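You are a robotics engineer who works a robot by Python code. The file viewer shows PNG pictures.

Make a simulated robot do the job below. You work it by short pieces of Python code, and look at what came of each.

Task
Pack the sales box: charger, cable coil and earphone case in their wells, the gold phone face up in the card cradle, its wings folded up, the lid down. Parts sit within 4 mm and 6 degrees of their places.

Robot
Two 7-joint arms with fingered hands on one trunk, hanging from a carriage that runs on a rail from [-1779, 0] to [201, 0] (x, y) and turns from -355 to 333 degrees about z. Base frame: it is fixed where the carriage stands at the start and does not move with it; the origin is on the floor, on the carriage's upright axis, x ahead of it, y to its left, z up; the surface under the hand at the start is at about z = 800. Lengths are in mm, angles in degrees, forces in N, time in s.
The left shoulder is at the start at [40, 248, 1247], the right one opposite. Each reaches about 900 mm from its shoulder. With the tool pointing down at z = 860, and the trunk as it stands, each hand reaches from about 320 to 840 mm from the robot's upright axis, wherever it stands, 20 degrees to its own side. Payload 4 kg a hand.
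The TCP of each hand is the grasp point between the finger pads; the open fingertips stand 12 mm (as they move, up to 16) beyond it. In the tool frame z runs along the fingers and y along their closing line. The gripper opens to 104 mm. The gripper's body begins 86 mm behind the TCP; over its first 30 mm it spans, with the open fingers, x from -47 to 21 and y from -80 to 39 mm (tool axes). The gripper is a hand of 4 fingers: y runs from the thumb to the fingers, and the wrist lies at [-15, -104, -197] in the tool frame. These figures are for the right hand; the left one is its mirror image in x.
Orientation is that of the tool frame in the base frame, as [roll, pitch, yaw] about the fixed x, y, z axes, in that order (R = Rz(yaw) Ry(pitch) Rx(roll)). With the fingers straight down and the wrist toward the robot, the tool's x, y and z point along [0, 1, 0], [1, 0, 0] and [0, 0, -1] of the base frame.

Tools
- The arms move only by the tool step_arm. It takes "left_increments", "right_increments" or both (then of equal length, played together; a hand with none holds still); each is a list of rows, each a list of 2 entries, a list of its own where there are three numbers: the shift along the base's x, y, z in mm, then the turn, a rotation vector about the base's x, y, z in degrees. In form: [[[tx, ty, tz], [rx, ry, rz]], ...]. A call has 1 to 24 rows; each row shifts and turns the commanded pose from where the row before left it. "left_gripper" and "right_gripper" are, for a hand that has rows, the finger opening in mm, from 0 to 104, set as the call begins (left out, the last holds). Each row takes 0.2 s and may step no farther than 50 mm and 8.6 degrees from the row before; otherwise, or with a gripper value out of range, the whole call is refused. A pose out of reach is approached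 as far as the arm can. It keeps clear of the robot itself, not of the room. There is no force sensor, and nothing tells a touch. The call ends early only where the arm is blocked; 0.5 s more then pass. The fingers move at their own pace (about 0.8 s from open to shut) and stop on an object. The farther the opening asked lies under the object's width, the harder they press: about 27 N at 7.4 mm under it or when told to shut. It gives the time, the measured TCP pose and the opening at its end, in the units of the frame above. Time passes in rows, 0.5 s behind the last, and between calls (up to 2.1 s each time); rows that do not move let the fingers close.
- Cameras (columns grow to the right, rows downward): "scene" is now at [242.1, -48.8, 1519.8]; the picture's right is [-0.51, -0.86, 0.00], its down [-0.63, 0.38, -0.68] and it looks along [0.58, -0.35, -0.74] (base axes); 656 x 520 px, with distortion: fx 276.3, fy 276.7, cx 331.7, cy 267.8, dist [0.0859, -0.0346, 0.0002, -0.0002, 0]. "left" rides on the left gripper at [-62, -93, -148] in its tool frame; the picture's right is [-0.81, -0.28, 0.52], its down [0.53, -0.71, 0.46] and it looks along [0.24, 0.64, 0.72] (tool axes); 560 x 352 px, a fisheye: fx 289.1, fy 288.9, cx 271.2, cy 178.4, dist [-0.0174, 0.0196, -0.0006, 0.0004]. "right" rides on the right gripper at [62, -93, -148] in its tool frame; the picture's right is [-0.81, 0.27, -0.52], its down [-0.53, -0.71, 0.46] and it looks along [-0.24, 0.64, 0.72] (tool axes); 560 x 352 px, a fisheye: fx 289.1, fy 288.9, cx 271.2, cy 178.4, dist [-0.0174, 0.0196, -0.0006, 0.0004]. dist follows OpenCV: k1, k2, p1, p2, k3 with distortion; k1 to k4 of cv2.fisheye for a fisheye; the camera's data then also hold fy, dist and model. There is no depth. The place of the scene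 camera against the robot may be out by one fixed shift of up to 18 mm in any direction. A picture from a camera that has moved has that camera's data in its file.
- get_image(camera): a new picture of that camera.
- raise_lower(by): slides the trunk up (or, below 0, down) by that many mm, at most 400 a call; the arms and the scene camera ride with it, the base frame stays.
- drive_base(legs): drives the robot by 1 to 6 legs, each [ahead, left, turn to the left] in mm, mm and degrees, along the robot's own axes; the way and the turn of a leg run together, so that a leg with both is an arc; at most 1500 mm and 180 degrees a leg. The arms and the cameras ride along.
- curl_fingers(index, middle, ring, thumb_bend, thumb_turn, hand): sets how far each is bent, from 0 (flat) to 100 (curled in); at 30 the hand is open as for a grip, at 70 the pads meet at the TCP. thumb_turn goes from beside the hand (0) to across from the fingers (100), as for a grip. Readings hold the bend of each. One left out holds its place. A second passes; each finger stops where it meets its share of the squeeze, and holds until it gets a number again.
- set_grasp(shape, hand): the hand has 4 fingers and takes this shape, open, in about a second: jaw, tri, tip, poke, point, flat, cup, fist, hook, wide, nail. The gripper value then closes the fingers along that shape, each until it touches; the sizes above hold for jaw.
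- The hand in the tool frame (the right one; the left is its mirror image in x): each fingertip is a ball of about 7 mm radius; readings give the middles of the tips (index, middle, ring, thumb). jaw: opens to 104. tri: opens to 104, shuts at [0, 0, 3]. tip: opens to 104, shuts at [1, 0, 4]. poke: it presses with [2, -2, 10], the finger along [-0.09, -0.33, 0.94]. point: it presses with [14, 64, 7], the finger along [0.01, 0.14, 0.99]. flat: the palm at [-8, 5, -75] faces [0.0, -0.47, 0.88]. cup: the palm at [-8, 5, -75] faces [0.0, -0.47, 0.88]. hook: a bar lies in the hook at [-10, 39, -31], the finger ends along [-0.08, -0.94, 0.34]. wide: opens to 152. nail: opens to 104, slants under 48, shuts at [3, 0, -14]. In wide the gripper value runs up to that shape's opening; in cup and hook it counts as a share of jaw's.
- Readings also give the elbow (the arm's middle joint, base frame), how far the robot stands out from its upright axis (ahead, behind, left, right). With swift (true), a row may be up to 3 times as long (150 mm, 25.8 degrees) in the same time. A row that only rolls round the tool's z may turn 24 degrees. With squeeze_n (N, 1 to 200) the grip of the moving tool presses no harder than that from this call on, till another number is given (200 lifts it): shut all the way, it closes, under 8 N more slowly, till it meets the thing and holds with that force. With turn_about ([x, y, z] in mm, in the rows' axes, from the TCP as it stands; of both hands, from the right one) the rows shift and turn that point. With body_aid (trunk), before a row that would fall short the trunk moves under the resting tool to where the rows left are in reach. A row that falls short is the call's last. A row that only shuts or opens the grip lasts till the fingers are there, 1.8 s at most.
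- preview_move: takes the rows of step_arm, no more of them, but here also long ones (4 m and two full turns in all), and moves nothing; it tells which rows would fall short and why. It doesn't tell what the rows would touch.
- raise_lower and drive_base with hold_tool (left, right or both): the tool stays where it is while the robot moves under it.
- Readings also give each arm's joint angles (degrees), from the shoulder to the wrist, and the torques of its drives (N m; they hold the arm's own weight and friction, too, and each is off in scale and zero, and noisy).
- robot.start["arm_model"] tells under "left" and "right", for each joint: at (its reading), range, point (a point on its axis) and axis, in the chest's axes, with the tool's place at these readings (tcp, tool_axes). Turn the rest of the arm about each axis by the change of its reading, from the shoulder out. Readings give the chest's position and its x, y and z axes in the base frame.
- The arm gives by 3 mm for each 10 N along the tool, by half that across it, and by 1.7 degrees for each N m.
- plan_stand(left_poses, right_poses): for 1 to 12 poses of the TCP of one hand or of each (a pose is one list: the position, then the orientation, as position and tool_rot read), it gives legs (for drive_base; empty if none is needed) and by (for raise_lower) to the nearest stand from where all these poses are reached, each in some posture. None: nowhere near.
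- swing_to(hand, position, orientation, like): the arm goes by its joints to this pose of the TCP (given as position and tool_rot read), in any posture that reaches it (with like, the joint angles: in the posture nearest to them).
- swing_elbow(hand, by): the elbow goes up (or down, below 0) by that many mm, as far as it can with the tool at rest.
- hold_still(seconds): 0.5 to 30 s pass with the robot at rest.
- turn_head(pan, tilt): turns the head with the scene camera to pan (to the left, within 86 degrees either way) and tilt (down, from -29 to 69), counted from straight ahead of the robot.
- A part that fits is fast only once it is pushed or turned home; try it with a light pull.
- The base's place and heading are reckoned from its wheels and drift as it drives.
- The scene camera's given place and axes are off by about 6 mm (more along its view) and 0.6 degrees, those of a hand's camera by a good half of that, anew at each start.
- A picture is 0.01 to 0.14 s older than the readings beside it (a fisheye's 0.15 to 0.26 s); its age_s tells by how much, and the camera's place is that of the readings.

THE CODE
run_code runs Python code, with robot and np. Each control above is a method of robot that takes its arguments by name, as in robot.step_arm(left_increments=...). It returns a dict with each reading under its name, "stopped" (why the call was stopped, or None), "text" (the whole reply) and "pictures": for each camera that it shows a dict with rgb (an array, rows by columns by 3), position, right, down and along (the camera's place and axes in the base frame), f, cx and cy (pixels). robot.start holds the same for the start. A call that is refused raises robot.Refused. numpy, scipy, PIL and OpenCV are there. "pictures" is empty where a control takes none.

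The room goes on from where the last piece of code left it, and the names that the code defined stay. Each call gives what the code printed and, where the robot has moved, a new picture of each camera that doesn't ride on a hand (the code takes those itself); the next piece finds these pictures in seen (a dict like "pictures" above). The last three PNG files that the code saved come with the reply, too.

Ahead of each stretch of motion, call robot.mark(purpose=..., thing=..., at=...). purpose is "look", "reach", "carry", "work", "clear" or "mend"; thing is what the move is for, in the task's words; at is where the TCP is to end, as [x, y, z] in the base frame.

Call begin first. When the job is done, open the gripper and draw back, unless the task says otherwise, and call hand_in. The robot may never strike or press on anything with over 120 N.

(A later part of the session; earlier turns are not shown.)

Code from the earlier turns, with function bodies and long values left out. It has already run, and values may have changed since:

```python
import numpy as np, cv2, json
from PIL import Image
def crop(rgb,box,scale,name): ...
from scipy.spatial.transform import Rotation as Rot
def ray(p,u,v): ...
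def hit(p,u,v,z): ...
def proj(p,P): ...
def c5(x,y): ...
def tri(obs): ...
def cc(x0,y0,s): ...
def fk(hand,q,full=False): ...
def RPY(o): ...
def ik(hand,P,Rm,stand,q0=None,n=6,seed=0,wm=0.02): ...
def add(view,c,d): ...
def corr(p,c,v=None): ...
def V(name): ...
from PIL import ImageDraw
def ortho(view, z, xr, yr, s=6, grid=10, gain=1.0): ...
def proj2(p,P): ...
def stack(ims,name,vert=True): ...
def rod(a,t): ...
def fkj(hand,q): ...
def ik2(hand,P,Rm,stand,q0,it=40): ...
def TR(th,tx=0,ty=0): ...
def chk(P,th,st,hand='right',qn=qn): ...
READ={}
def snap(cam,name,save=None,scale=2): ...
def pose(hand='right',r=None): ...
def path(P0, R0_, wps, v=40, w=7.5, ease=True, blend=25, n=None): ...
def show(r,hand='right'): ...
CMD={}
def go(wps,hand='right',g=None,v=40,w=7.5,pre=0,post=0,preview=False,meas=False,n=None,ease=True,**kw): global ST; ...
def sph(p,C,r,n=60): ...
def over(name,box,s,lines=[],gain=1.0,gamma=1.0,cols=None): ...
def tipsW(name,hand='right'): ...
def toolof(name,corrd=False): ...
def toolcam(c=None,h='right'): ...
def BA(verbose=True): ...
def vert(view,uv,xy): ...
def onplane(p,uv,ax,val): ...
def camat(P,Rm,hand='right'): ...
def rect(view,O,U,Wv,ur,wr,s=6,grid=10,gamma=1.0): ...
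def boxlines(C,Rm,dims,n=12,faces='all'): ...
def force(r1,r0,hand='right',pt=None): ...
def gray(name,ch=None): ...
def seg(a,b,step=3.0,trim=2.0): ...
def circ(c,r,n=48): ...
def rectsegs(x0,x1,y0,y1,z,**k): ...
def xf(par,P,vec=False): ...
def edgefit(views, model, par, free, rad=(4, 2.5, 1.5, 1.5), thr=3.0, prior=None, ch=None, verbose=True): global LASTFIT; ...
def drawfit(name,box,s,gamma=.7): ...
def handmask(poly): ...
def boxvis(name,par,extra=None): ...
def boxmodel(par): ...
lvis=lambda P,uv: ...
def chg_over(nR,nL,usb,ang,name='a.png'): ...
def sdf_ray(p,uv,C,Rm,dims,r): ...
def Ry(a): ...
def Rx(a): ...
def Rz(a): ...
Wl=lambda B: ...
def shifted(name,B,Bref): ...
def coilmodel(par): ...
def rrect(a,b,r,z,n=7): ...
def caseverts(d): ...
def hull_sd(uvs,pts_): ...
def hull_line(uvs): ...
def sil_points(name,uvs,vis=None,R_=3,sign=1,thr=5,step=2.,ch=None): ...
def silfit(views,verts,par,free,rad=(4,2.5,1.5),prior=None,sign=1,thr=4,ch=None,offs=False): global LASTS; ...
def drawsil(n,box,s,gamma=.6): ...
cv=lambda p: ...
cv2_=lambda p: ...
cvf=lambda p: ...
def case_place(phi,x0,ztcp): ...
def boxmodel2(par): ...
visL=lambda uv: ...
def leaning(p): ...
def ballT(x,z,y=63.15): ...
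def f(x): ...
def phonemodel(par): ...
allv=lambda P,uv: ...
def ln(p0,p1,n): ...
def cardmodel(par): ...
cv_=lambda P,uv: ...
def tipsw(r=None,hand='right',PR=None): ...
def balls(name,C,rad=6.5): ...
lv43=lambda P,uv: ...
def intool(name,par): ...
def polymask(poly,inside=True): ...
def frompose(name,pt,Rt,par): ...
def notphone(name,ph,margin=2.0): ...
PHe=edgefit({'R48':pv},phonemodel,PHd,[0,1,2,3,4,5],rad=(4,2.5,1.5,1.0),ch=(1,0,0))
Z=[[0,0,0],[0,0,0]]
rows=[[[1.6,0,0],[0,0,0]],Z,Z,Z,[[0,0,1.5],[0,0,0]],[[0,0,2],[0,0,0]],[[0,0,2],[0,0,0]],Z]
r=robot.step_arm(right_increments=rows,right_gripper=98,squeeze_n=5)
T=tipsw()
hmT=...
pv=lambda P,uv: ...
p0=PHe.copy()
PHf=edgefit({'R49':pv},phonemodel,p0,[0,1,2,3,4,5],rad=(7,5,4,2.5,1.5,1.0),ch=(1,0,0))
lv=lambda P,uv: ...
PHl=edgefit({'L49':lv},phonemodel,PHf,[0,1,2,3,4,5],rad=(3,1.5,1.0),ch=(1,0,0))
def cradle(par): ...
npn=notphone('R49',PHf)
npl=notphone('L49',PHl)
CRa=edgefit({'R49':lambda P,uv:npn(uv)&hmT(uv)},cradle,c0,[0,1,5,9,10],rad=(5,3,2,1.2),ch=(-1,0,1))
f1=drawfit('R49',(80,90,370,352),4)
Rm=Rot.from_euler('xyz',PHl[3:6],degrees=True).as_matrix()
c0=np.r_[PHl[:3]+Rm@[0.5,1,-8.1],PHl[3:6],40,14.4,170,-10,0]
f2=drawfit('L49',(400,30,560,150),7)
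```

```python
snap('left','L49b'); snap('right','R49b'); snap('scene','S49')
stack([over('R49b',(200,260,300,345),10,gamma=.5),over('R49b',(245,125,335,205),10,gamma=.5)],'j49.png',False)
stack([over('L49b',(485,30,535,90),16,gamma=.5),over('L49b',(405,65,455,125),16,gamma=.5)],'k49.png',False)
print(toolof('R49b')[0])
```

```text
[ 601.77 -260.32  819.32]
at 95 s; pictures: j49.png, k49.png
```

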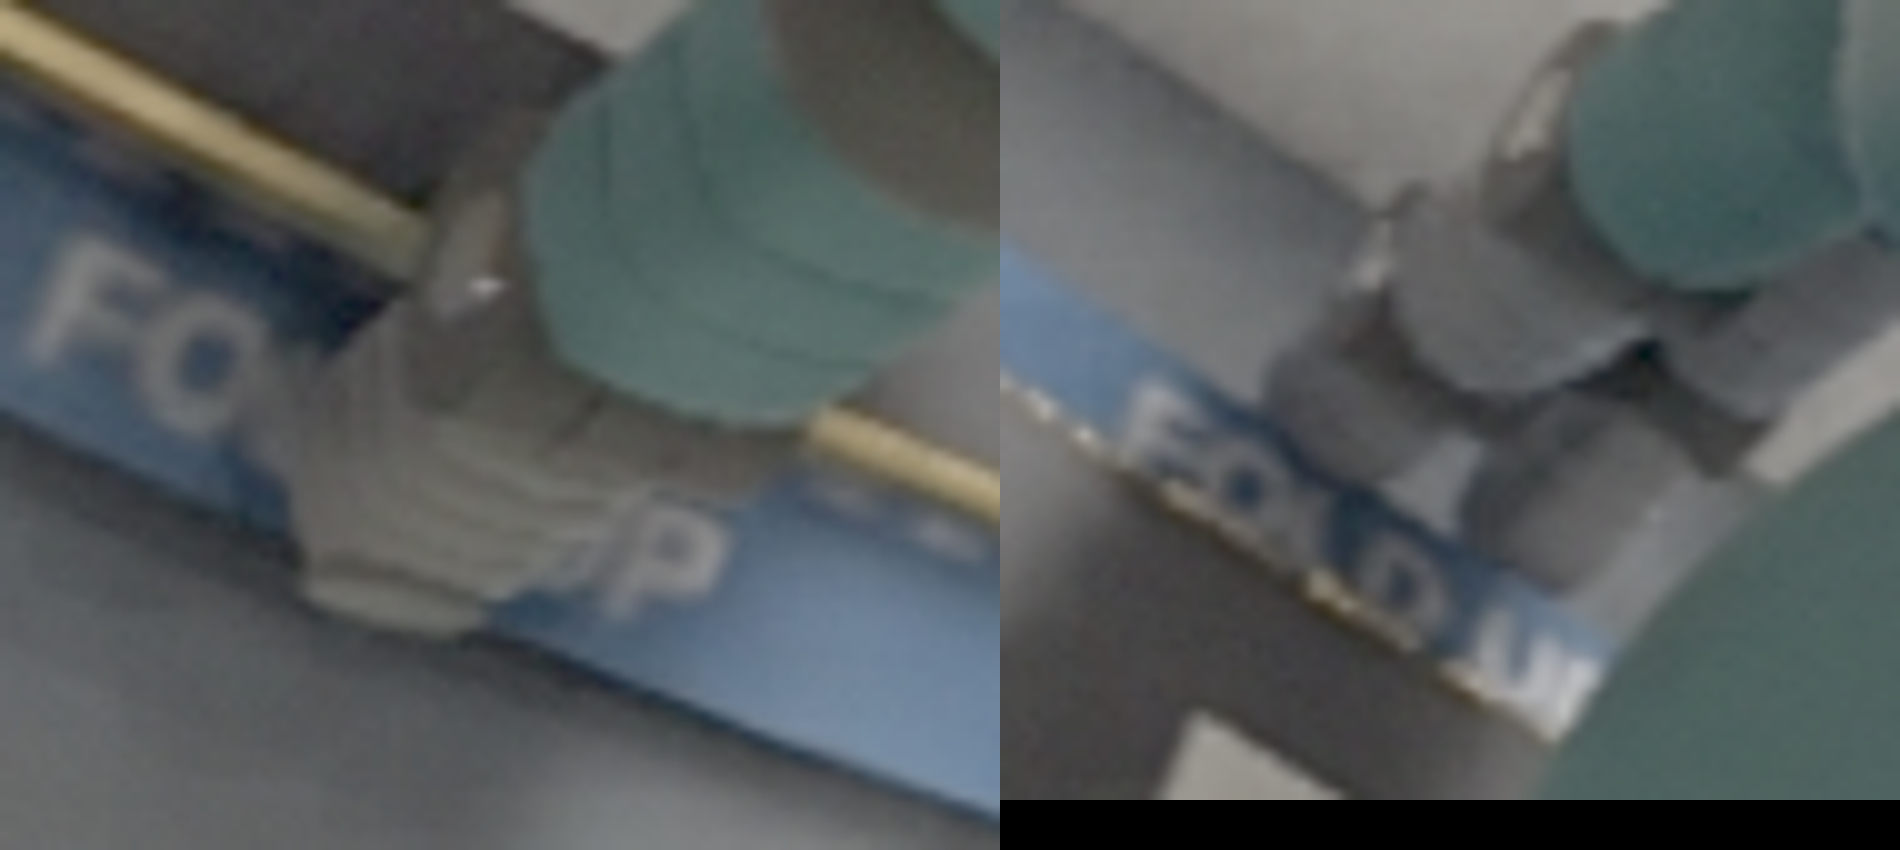

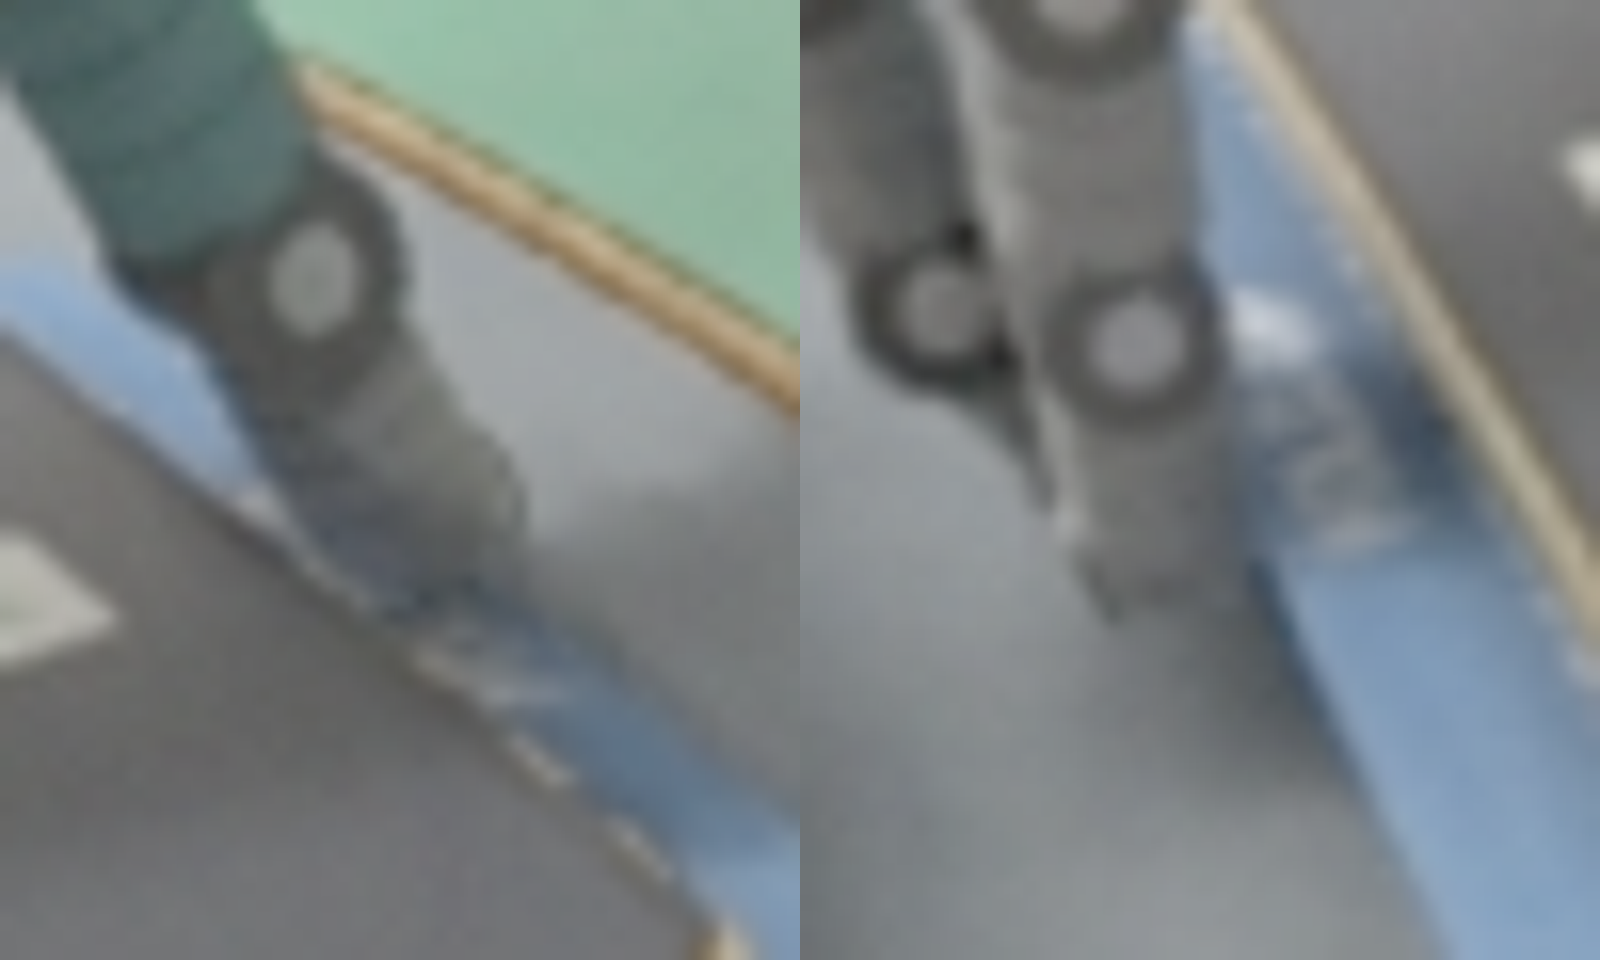

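```python
robot.mark(purpose='mend',thing='wings of the card cradle',at=[602,-260,818])
r=robot.curl_fingers(thumb_bend=22,hand='right'); ST=r; show(r)
snap('left','L50'); snap('right','R50')
T=tipsw(); print(T.round(1))
def fitstack(n,ph,cr,hm_,lv_,free=[0,1,5,9,10]):
    pv=lambda P,uv:hm_(uv)
    a=edgefit({'R'+n:pv},phonemodel,ph,[0,1,2,3,4,5],rad=(6,4,2.5,1.5,1.0),ch=(1,0,0))
    Rm=Rot.from_euler('xyz',a[3:6],degrees=True).as_matrix(); c0=np.r_[a[:3]+Rm@[0.7,0,-8.8],a[3:6],cr[6:]]
    npn=notphone('R'+n,a)
    c=edgefit({'R'+n:lambda P,uv:npn(uv)&hm_(uv)},cradle,c0,free,rad=(5,3,2,1.2),ch=(-1,0,1)); f1=drawfit('R'+n,(80,90,370,352),3)
    b=edgefit({'L'+n:lv_},phonemodel,a,[0,1,2,3,4,5],rad=(3,1.5,1.0),ch=(1,0,0))
    Rm=Rot.from_euler('xyz',b[3:6],degrees=True).as_matrix(); c0=np.r_[b[:3]+Rm@[0.5,1,-8.1],b[3:6],c[6:]]
    npl=notphone('L'+n,b)
    d=edgefit({'L'+n:lambda P,uv:lv_(P,uv)&npl(uv)},cradle,c0,free,rad=(3,2,1.2),ch=(-1,0,1)); f2=drawfit('L'+n,(390,20,560,150),6)
    stack([f1,f2],'fit'+n+'.png',False); print('tool',toolof('R'+n)[0])
    return a,c,b,d
hmT=handmask([(200,350),(215,300),(250,270),(280,235),(288,205),(310,185),(268,172),(265,140),(290,125),(335,95),(560,95),(560,352),(440,352),(385,250),(330,285),(280,322),(250,352)])
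PHg,CRg,PHl,CRl=fitstack('50',PHf,CRa,hmT,lv)
over('L50',(400,20,560,150),9,gamma=.55).save('l50.png')
```

```text
t 96.5 stopped None P [601.0, -259.8, 818.8] R [179.2, 0.0, 89.4] open 102.8 
 tips [[10.2, 54.0, 4.7], [-9.5, 56.3, 4.4], [-24.4, -6.3, -61.1], [0.0, -63.3, 0.0]] bend [34.0, 33.0, 99.0, 29.0, 98.0] 
 q [-15.6, 42.9, -20.3, 121.9, 6.6, -58.2, 43.0] tq [4.18, 5.95, 4.74, 7.51, -0.28, 0.48, 0.0] elbow [200.2, -460.5, 1053.4] chest [198.7, -0.5, 1296.0]
[[ 655.2 -250.2  814.9]
 [ 657.3 -269.9  815.2]
 [ 593.6 -284.1  879.8]
 [ 537.7 -259.1  817.9]]
fit [ 595.61 -259.71  823.31   -0.24    0.18    0.44   71.65  159.62   43.89   19.42    3.19] n [96] med 0.1
fit [ 595.9  -259.96  814.51   -0.24    0.18    0.52   40.     14.4   170.     -6.48   -1.09] n [102] med 0.11
fit [ 595.75 -261.11  820.94   -0.46    0.      0.33   71.65  159.62   43.89   19.42    3.19] n [130] med 0.1
fit [ 595.83 -260.7   812.83   -0.46    0.      0.77   40.     14.4   170.     -1.52   -0.56] n [86] med 0.1
tool [ 602.05 -260.73  818.99]
at 97 s; pictures: scene, fit50.png, l50.png
```

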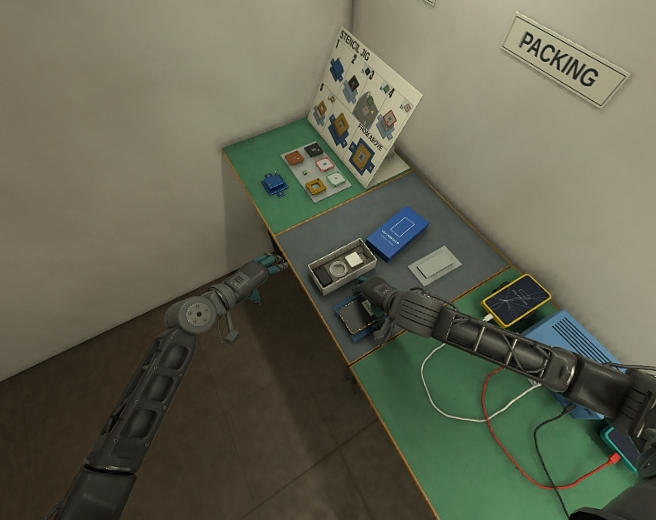

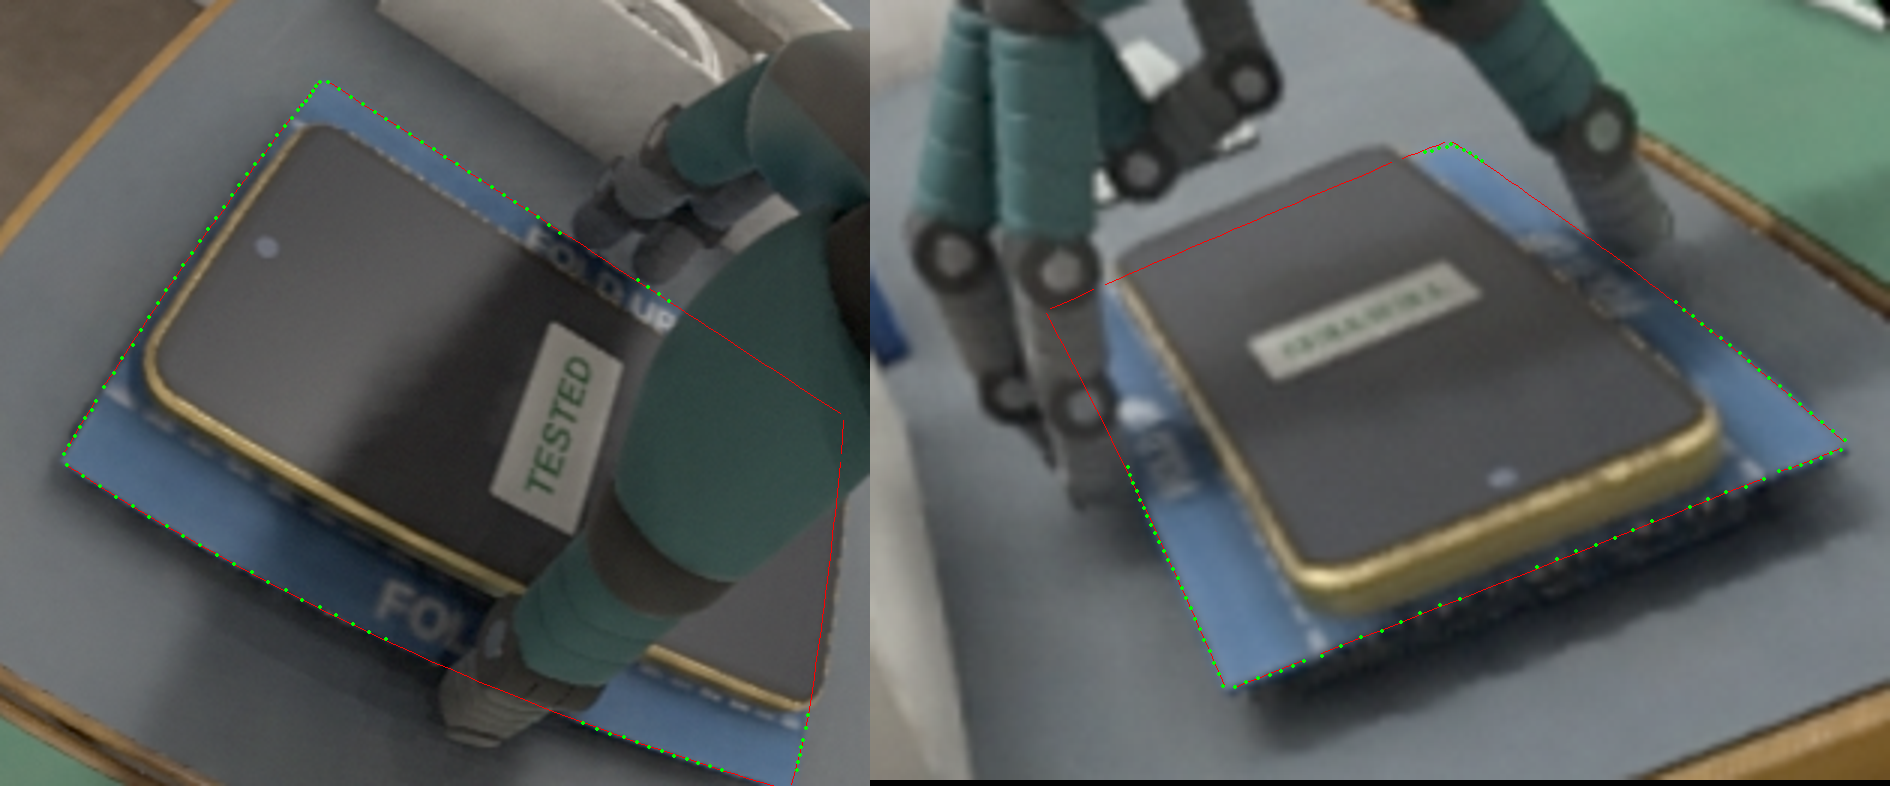

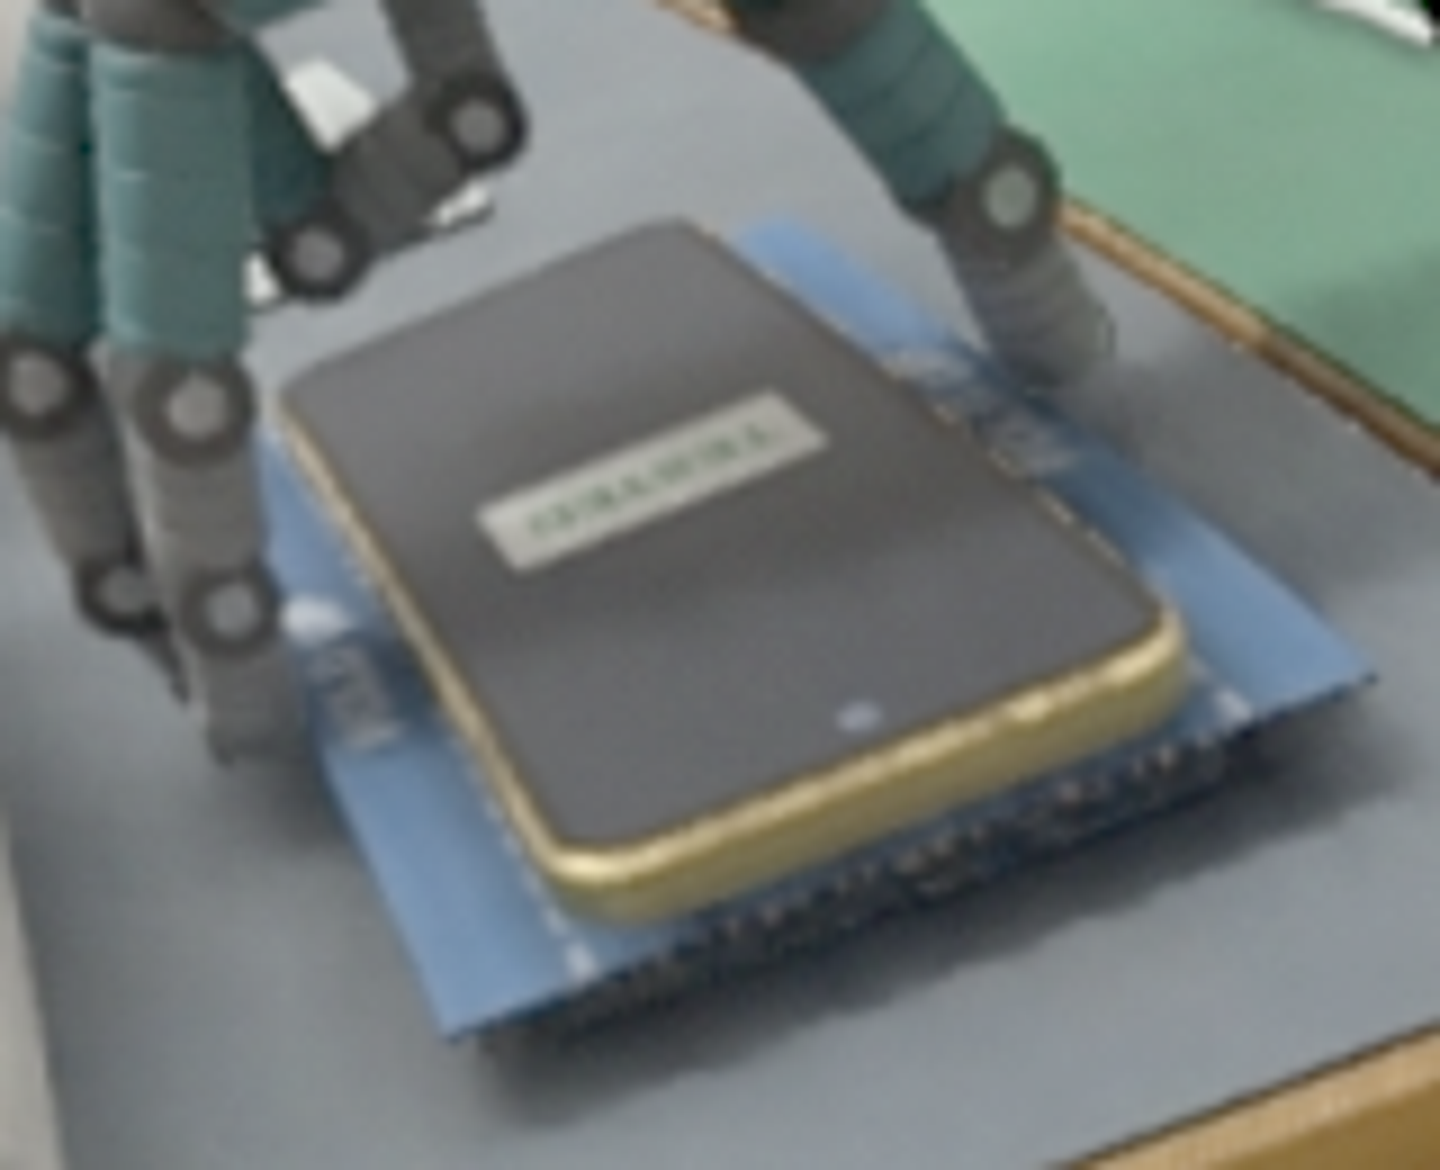

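```python
def rectview(name,y,xr,zr,s=8,tips=None):
    p=V(name); W=int((xr[1]-xr[0])*s);H=int((zr[1]-zr[0])*s)
    X,Zz=np.meshgrid(xr[0]+(np.arange(W)+.5)/s,zr[1]-(np.arange(H)+.5)/s)
    P=np.stack([X.ravel(),np.full(X.size,y,float),Zz.ravel()],1); uv=proj2(p,P).astype(np.float32).reshape(H,W,2)
    im=cv2.remap(p['rgb'],uv[...,0],uv[...,1],cv2.INTER_CUBIC); im=Image.fromarray((255*(im/255.)**.55).astype(np.uint8)); d=ImageDraw.Draw(im)
    for x in range(int(np.ceil(xr[0]/10)*10),int(xr[1]),10):
        d.text(((x-xr[0])*s-8,2),str(x),fill=(255,255,0))
        for z in range(int(np.ceil(zr[0]/10)*10),int(zr[1]),10):
            u=(x-xr[0])*s;v=(zr[1]-z)*s; d.line([u-2,v,u+2,v],fill=(255,0,0));d.line([u,v-2,u,v+2],fill=(255,0,0))
    for z in range(int(np.ceil(zr[0]/10)*10),int(zr[1]),10): d.text((2,(zr[1]-z)*s-5),str(z),fill=(255,255,0))
    if tips is not None:
        for t in tips:
            u=(t[0]-xr[0])*s;v=(zr[1]-t[2])*s; d.ellipse([u-6.5*s,v-6.5*s,u+6.5*s,v+6.5*s],outline=(255,0,0))
    return im
ims=[]
for n in ['45','46','47','48','49','50']:
    T=tipsw(READ['L'+n]); 
    a=rectview('L'+n,T[3][1],(522,582),(800,885),5,[T[3]]); b=rectview('L'+n,T[0][1],(625,685),(800,885),5,[T[0]])
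    o=Image.new('RGB',(a.width,a.height*2)); o.paste(a,(0,0)); o.paste(b,(0,a.height)); ims.append(o)
stack(ims,'lean.png',False)
```

```text
at 97 s; pictures: lean.png
```

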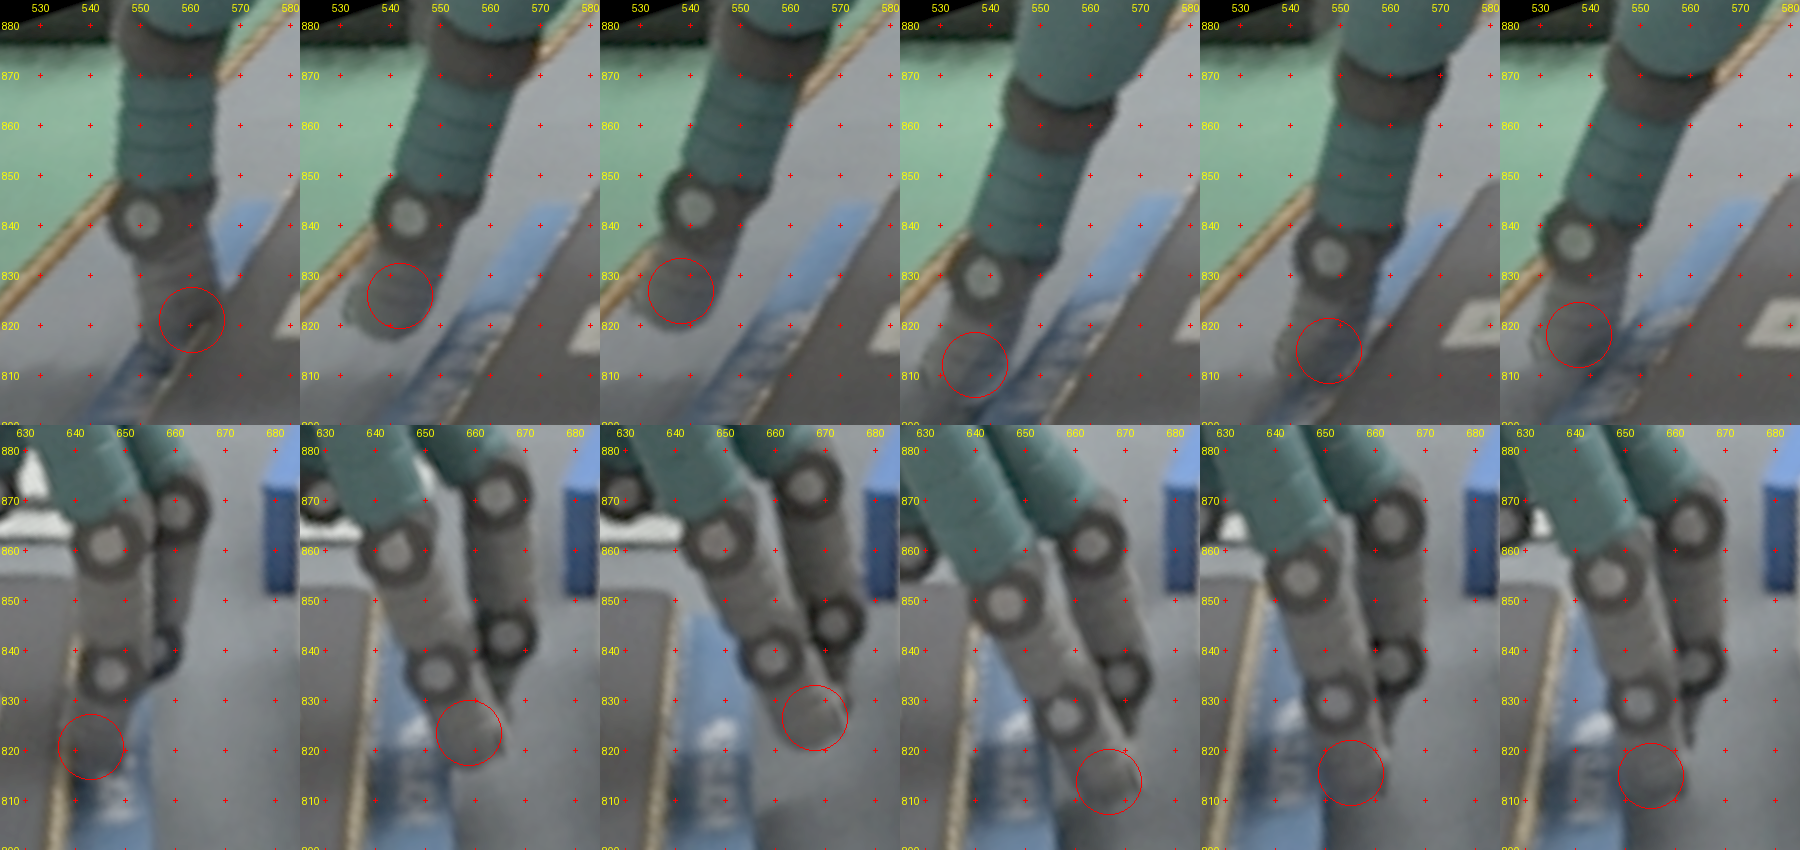

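```python
robot.mark(purpose='mend',thing='wings of the card cradle',at=[591,-254,812])
r=robot.curl_fingers(index=17,middle=22.5,hand='right'); ST=r; show(r)
Rw=Ry(-0.8)@TR(0.0)
P0=CMD['right'][0]
r=go([((594.5,-256,818.7),Rw),((592.5,-254.5,812.4),Rw)],v=6,post=2,squeeze_n=7)
snap('left','L51'); snap('right','R51')
T=tipsw(); print(T.round(1))
hmT=handmask([(200,350),(215,300),(250,270),(280,235),(288,205),(310,185),(268,172),(265,140),(290,110),(335,95),(560,95),(560,352),(440,352),(385,250),(330,285),(280,322),(250,352)])
PHg,CRg,PHl,CRl=fitstack('51',PHg,CRg,hmT,lv)
def sideview(n,idx=1):
    T=tipsw(READ['L'+n]); a=rectview('L'+n,T[3][1],(517,587),(795,865),8,[T[3]]); b=rectview('L'+n,T[idx][1],(620,690),(795,865),8,[T[idx]])
    c=rectview('L'+n,-175.5,(520,680),(795,845),7)
    o=Image.new('RGB',(a.width*2,a.height+c.height)); o.paste(a,(0,0)); o.paste(b,(a.width,0)); o.paste(c,(0,a.height)); o.save('side'+n+'.png')
sideview('51')
```

```text
t 97.8 stopped None P [601.0, -259.8, 818.7] R [179.1, 0.0, 89.4] open 115.4 
 tips [[6.8, 64.0, 1.2], [-11.0, 68.0, 2.1], [-24.4, -6.3, -61.1], [-2.0, -65.9, -0.8]] bend [26.0, 25.0, 99.0, 26.0, 98.0] 
 q [-15.6, 42.9, -20.3, 121.9, 6.6, -58.2, 43.0] tq [3.89, 5.99, 4.85, 7.53, -0.36, 0.6, 0.04] elbow [194.7, -460.6, 1053.7] chest [198.7, -0.5, 1296.0]
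t 99.5 stopped None P [592.7, -256.2, 812.4] R [179.1, 0.0, 89.9] open 115.7 
 tips [[7.6, 64.1, 0.1], [-11.1, 71.4, 1.8], [-24.4, -6.3, -61.1], [-2.0, -65.9, -0.8]] bend [26.0, 22.0, 99.0, 26.0, 98.0] 
 q [-17.3, 42.6, -20.7, 122.3, 5.0, -57.2, 43.5] tq [3.01, 6.53, 4.95, 7.59, -0.26, 0.63, 0.06] elbow [188.6, -462.1, 1052.1] chest [198.7, -0.5, 1296.0]
[[ 656.8 -248.7  813.3]
 [ 664.1 -267.4  811.7]
 [ 585.4 -280.6  873.4]
 [ 526.8 -258.1  812.2]]
fit [ 595.51 -260.38  823.54   -0.39    0.13    0.39   71.65  159.62   43.89   19.42    3.19] n [86] med 0.12
fit [ 595.93 -260.64  814.74   -0.39    0.13    0.5    40.     14.4   170.     -5.43   -0.81] n [100] med 0.11
fit [ 595.68 -261.13  821.11   -0.51   -0.06    0.42   71.65  159.62   43.89   19.42    3.19] n [115] med 0.09
fit [ 595.71 -260.8   813.     -0.51   -0.06    0.79   40.     14.4   170.     -1.11   -1.84] n [82] med 0.1
tool [ 592.81 -255.9   813.08]
at 99 s; pictures: scene, fit51.png, side51.png
```

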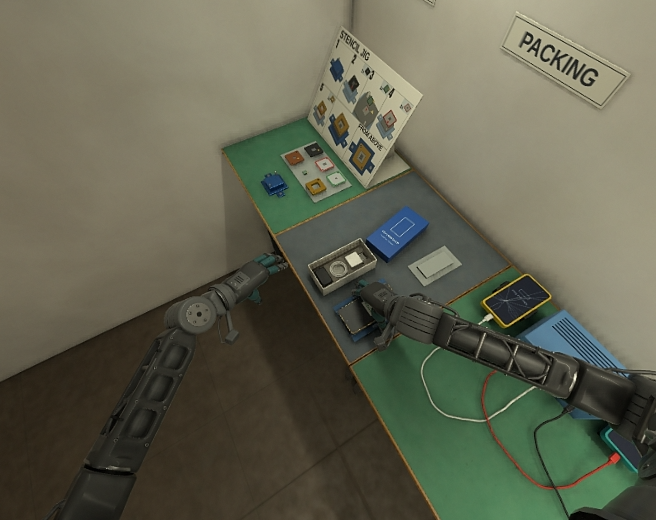

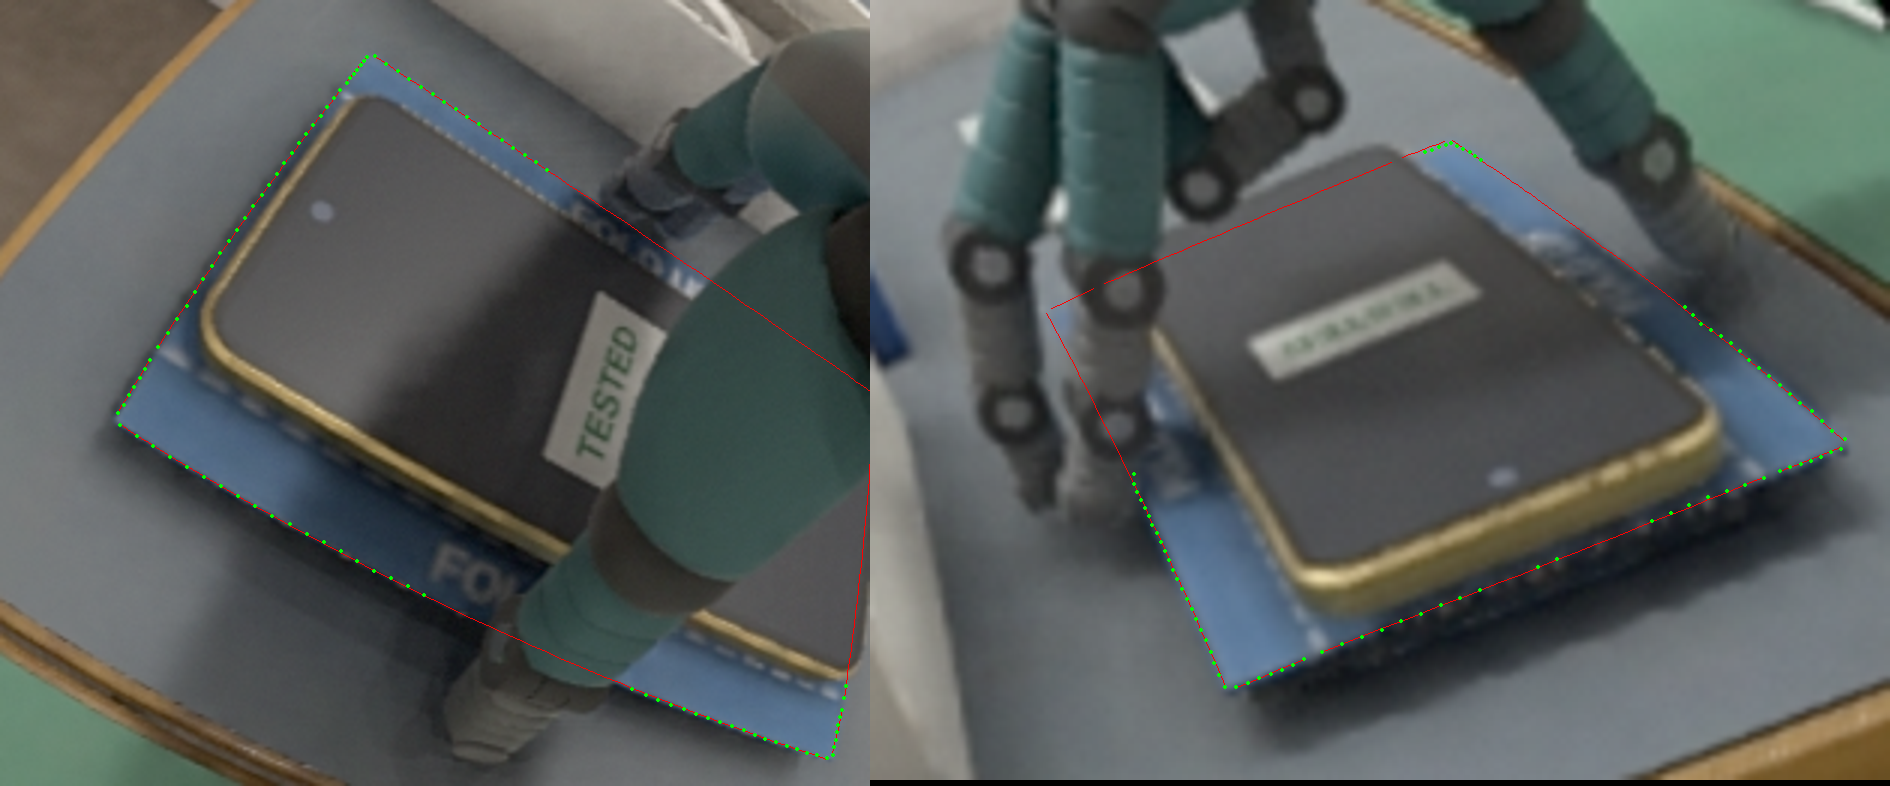

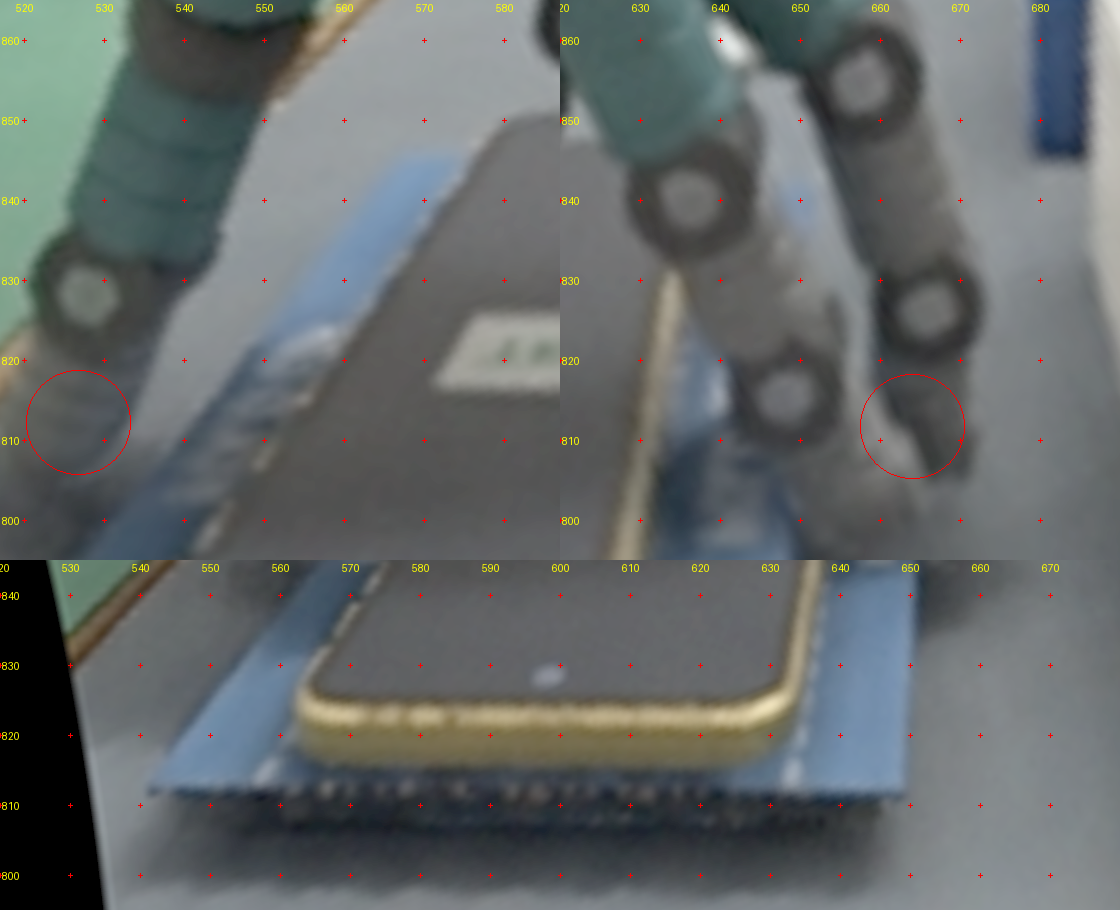

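```python
r=robot.curl_fingers(index=15,hand='right'); ST=r; show(r); print(tipsw().round(1)); print(r['text'])
```

```text
t 100.3 stopped None P [592.6, -256.4, 812.4] R [179.1, 0.0, 89.9] open 115.9 
 tips [[8.0, 64.9, -0.5], [-11.1, 71.4, 1.8], [-24.4, -6.3, -61.1], [-2.0, -65.9, -0.8]] bend [25.0, 22.0, 99.0, 26.0, 98.0] 
 q [-17.3, 42.6, -20.7, 122.3, 5.0, -57.2, 43.5] tq [3.33, 6.19, 4.73, 7.31, -0.34, 0.54, 0.0] elbow [188.6, -462.1, 1052.1] chest [198.7, -0.5, 1296.0]
[[ 657.5 -248.5  813.9]
 [ 664.  -267.6  811.7]
 [ 585.3 -280.8  873.4]
 [ 526.7 -258.3  812.2]]
time_s: 100.3
left_position: [775.3, -62.2, 859.6]
left_tool_rot: [155.8, -0.1, 23.8]
left_opening: 103.9
left_shape: jaw
left_bend: [30.0, 30.0, 30.0, 30.0, 97.0]
left_fingertips: [[-6.1, 58.1, 2.7], [10.4, 59.3, 4.0], [28.1, 60.6, -0.7], [-0.1, -58.9, 1.0]]
left_joint angles: [37.2, 17.8, -55.7, 72.6, 81.5, -33.0, -49.2]
left_joint torques: [17.15, -1.79, 4.93, 7.31, 0.37, 0.5, -0.08]
left_elbow: [447.4, 319.7, 1055.8]
right_position: [592.6, -256.4, 812.4]
right_tool_rot: [179.1, 0.0, 89.9]
right_opening: 115.9
right_shape: fingers
right_bend: [25.0, 22.0, 99.0, 26.0, 98.0]
right_fingertips: [[8.0, 64.9, -0.5], [-11.1, 71.4, 1.8], [-24.4, -6.3, -61.1], [-2.0, -65.9, -0.8]]
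right_joint angles: [-17.3, 42.6, -20.7, 122.3, 5.0, -57.2, 43.5]
right_joint torques: [3.33, 6.19, 4.73, 7.31, -0.34, 0.54, 0.0]
right_elbow: [188.6, -462.1, 1052.1]
trunk travel left (down, up): [-419.0, 344.0]
robot x, y, heading: [201.2, 0.1, -0.2]
stands out: [634.0, 94.0, 406.0, 542.0]
chest position: [198.7, -0.5, 1296.0]
chest axes: [[1.0, -0.006, 0.0], [0.006, 1.0, 0.0], [0.0, 0.0, 1.0]]
head pan, tilt: [-30.0, 62.0]
at 100 s; pictures: scene
```

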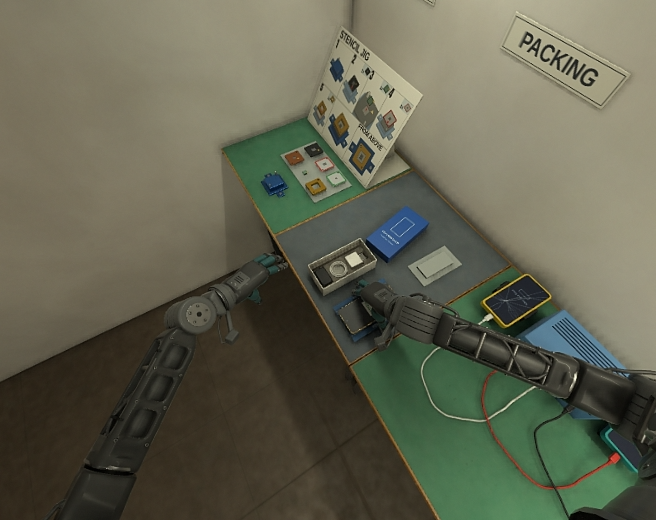

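```python
robot.mark(purpose='work',thing='wings of the card cradle',at=[593,-255,820])
r=robot.curl_fingers(middle=32,thumb_bend=39,hand='right'); ST=r; show(r)
ft=np.array(r['right_fingertips']); d=ft[1,1]-ft[3,1]; print('dist',d)
snap('left','L52'); snap('right','R52')
if 117<d<123.3:
    rows=[[[0,0,2.5],[0,0,0]],[[0,0,2.5],[0,0,0]],[[0,0,2],[0,0,0]],Z]
    r=robot.step_arm(right_increments=rows); ST=r; show(r); CMD['right']=(CMD['right'][0]+[0,0,7],CMD['right'][1])
    snap('left','L53'); snap('right','R53'); sideview('53')
sideview('52')
```

```text
t 101.6 stopped None P [592.6, -256.4, 812.2] R [179.1, 0.0, 89.9] open 111.5 
 tips [[8.0, 64.9, -0.5], [-10.8, 60.5, 4.4], [-24.4, -6.3, -61.1], [-0.7, -61.2, 1.5]] bend [25.0, 29.0, 99.0, 19.0, 97.0] 
 q [-17.3, 42.6, -20.7, 122.3, 5.0, -57.2, 43.5] tq [3.95, 6.2, 4.49, 7.3, -0.27, 0.54, 0.0] elbow [188.6, -462.1, 1052.1] chest [198.7, -0.5, 1296.0]
dist 121.7
t 103.2 stopped None P [590.7, -254.7, 820.1] R [179.1, 0.0, 89.9] open 108.1 
 tips [[8.0, 64.9, -0.5], [-10.3, 56.9, 3.5], [-24.4, -6.3, -61.1], [-0.4, -58.3, 1.2]] bend [25.0, 32.0, 99.0, 36.0, 97.0] 
 q [-17.3, 43.0, -20.3, 123.6, 5.6, -58.4, 43.4] tq [3.84, 6.61, 4.74, 7.66, -0.3, 0.53, 0.02] elbow [190.9, -459.6, 1055.0] chest [198.7, -0.5, 1296.0]
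at 103 s; pictures: scene, side53.png, side52.png
```

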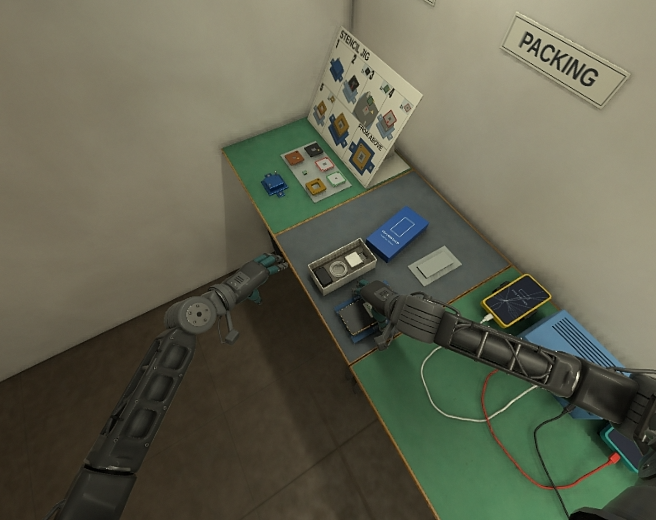

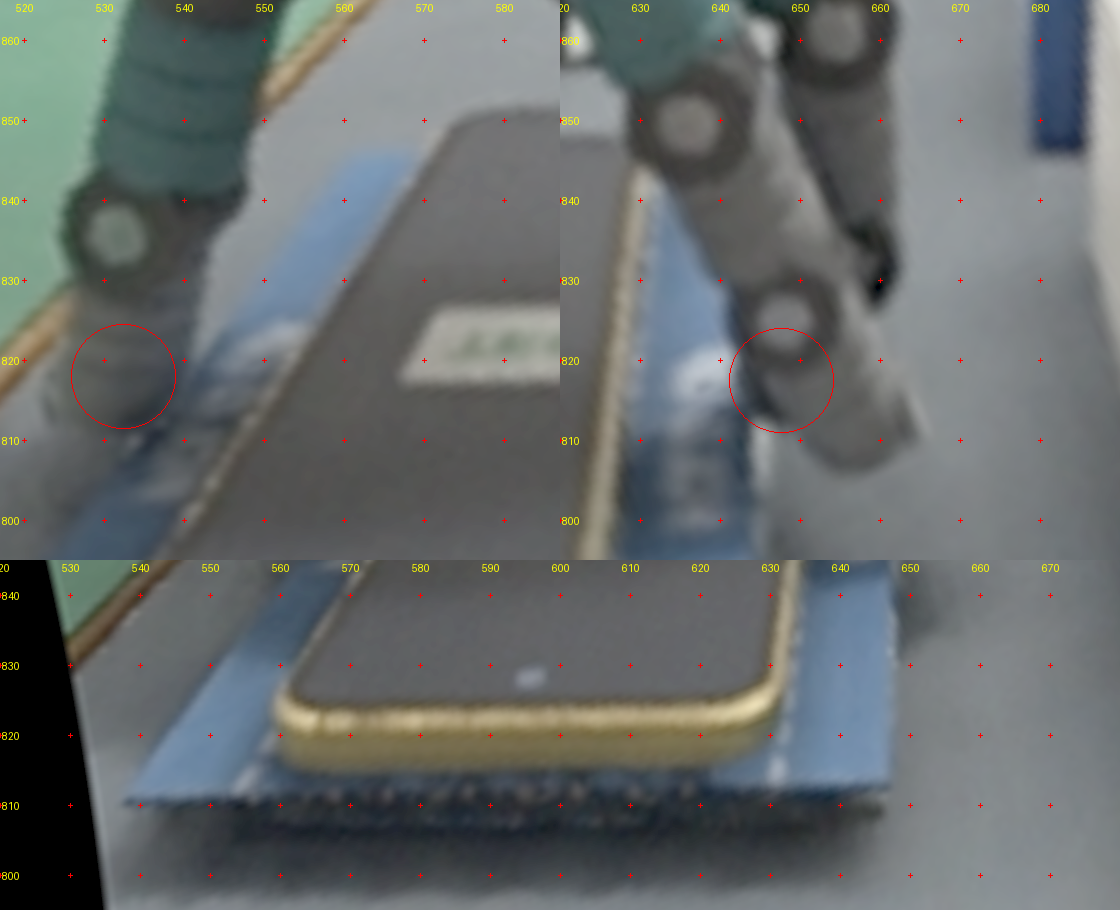

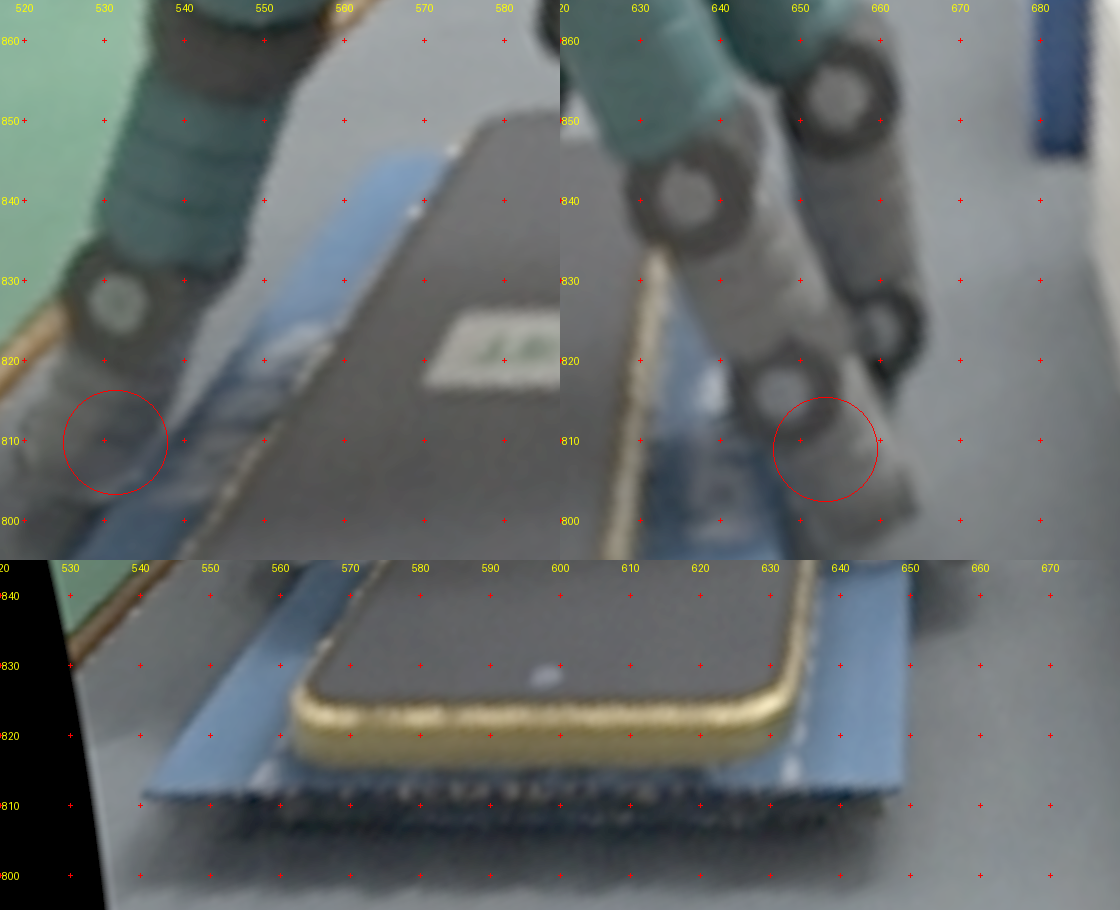

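```python
robot.mark(purpose='mend',thing='wings of the card cradle',at=[591,-255,812])
r=robot.curl_fingers(index=18,middle=23,thumb_bend=26,hand='right'); ST=r; show(r)
r=go([],post=1,squeeze_n=12)
snap('left','L54'); snap('right','R54')
T=tipsw(); print(T.round(1))
p=PHg.copy(); p[0]-=2.5
PHg,CRg,PHl,CRl=fitstack('54',p,CRg,hmT,lv); sideview('54')
```

```text
t 104.5 stopped None P [590.7, -254.7, 819.9] R [179.1, 0.0, 89.9] open 112.0 
 tips [[8.0, 64.9, -0.5], [-10.2, 69.3, 2.2], [-24.4, -6.3, -61.1], [-2.0, -61.8, -0.2]] bend [25.0, 24.0, 99.0, 22.0, 93.0] 
 q [-17.3, 43.0, -20.3, 123.5, 5.5, -58.3, 43.4] tq [3.5, 5.98, 4.69, 7.57, -0.33, 0.62, 0.03] elbow [190.2, -463.9, 1055.2] chest [198.7, -0.5, 1296.0]
t 105.2 stopped None P [590.8, -254.7, 820.0] R [179.1, 0.0, 89.9] open 120.5 
 tips [[8.9, 71.3, -3.9], [-11.8, 70.7, 1.7], [-24.4, -6.3, -61.1], [-1.9, -63.3, -0.9]] bend [20.0, 23.0, 99.0, 28.0, 98.0] 
 q [-17.3, 43.0, -20.3, 123.5, 5.5, -58.3, 43.4] tq [3.68, 6.19, 4.68, 7.49, -0.36, 0.6, -0.01] elbow [190.2, -463.9, 1055.2] chest [198.7, -0.5, 1296.0]
[[ 662.  -245.9  825. ]
 [ 661.5 -266.6  819.4]
 [ 583.5 -279.1  881. ]
 [ 527.5 -256.5  819.9]]
fit [ 590.55 -259.55  822.79   -0.26    0.15   -1.47   71.65  159.62   43.89   19.42    3.19] n [94] med 0.1
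fit [ 590.94 -259.81  813.99   -0.26    0.15   -1.37   40.     14.4   170.     -5.95   -1.52] n [100] med 0.19
fit [ 590.42 -261.01  820.9    -0.46   -0.04   -1.65   71.65  159.62   43.89   19.42    3.19] n [121] med 0.09
fit [ 590.21 -260.46  812.79   -0.46   -0.04   -1.52   40.     14.4   170.     -0.63   -1.24] n [88] med 0.1
tool [ 592.34 -255.43  820.01]
at 105 s; pictures: scene, fit54.png, side54.png
```

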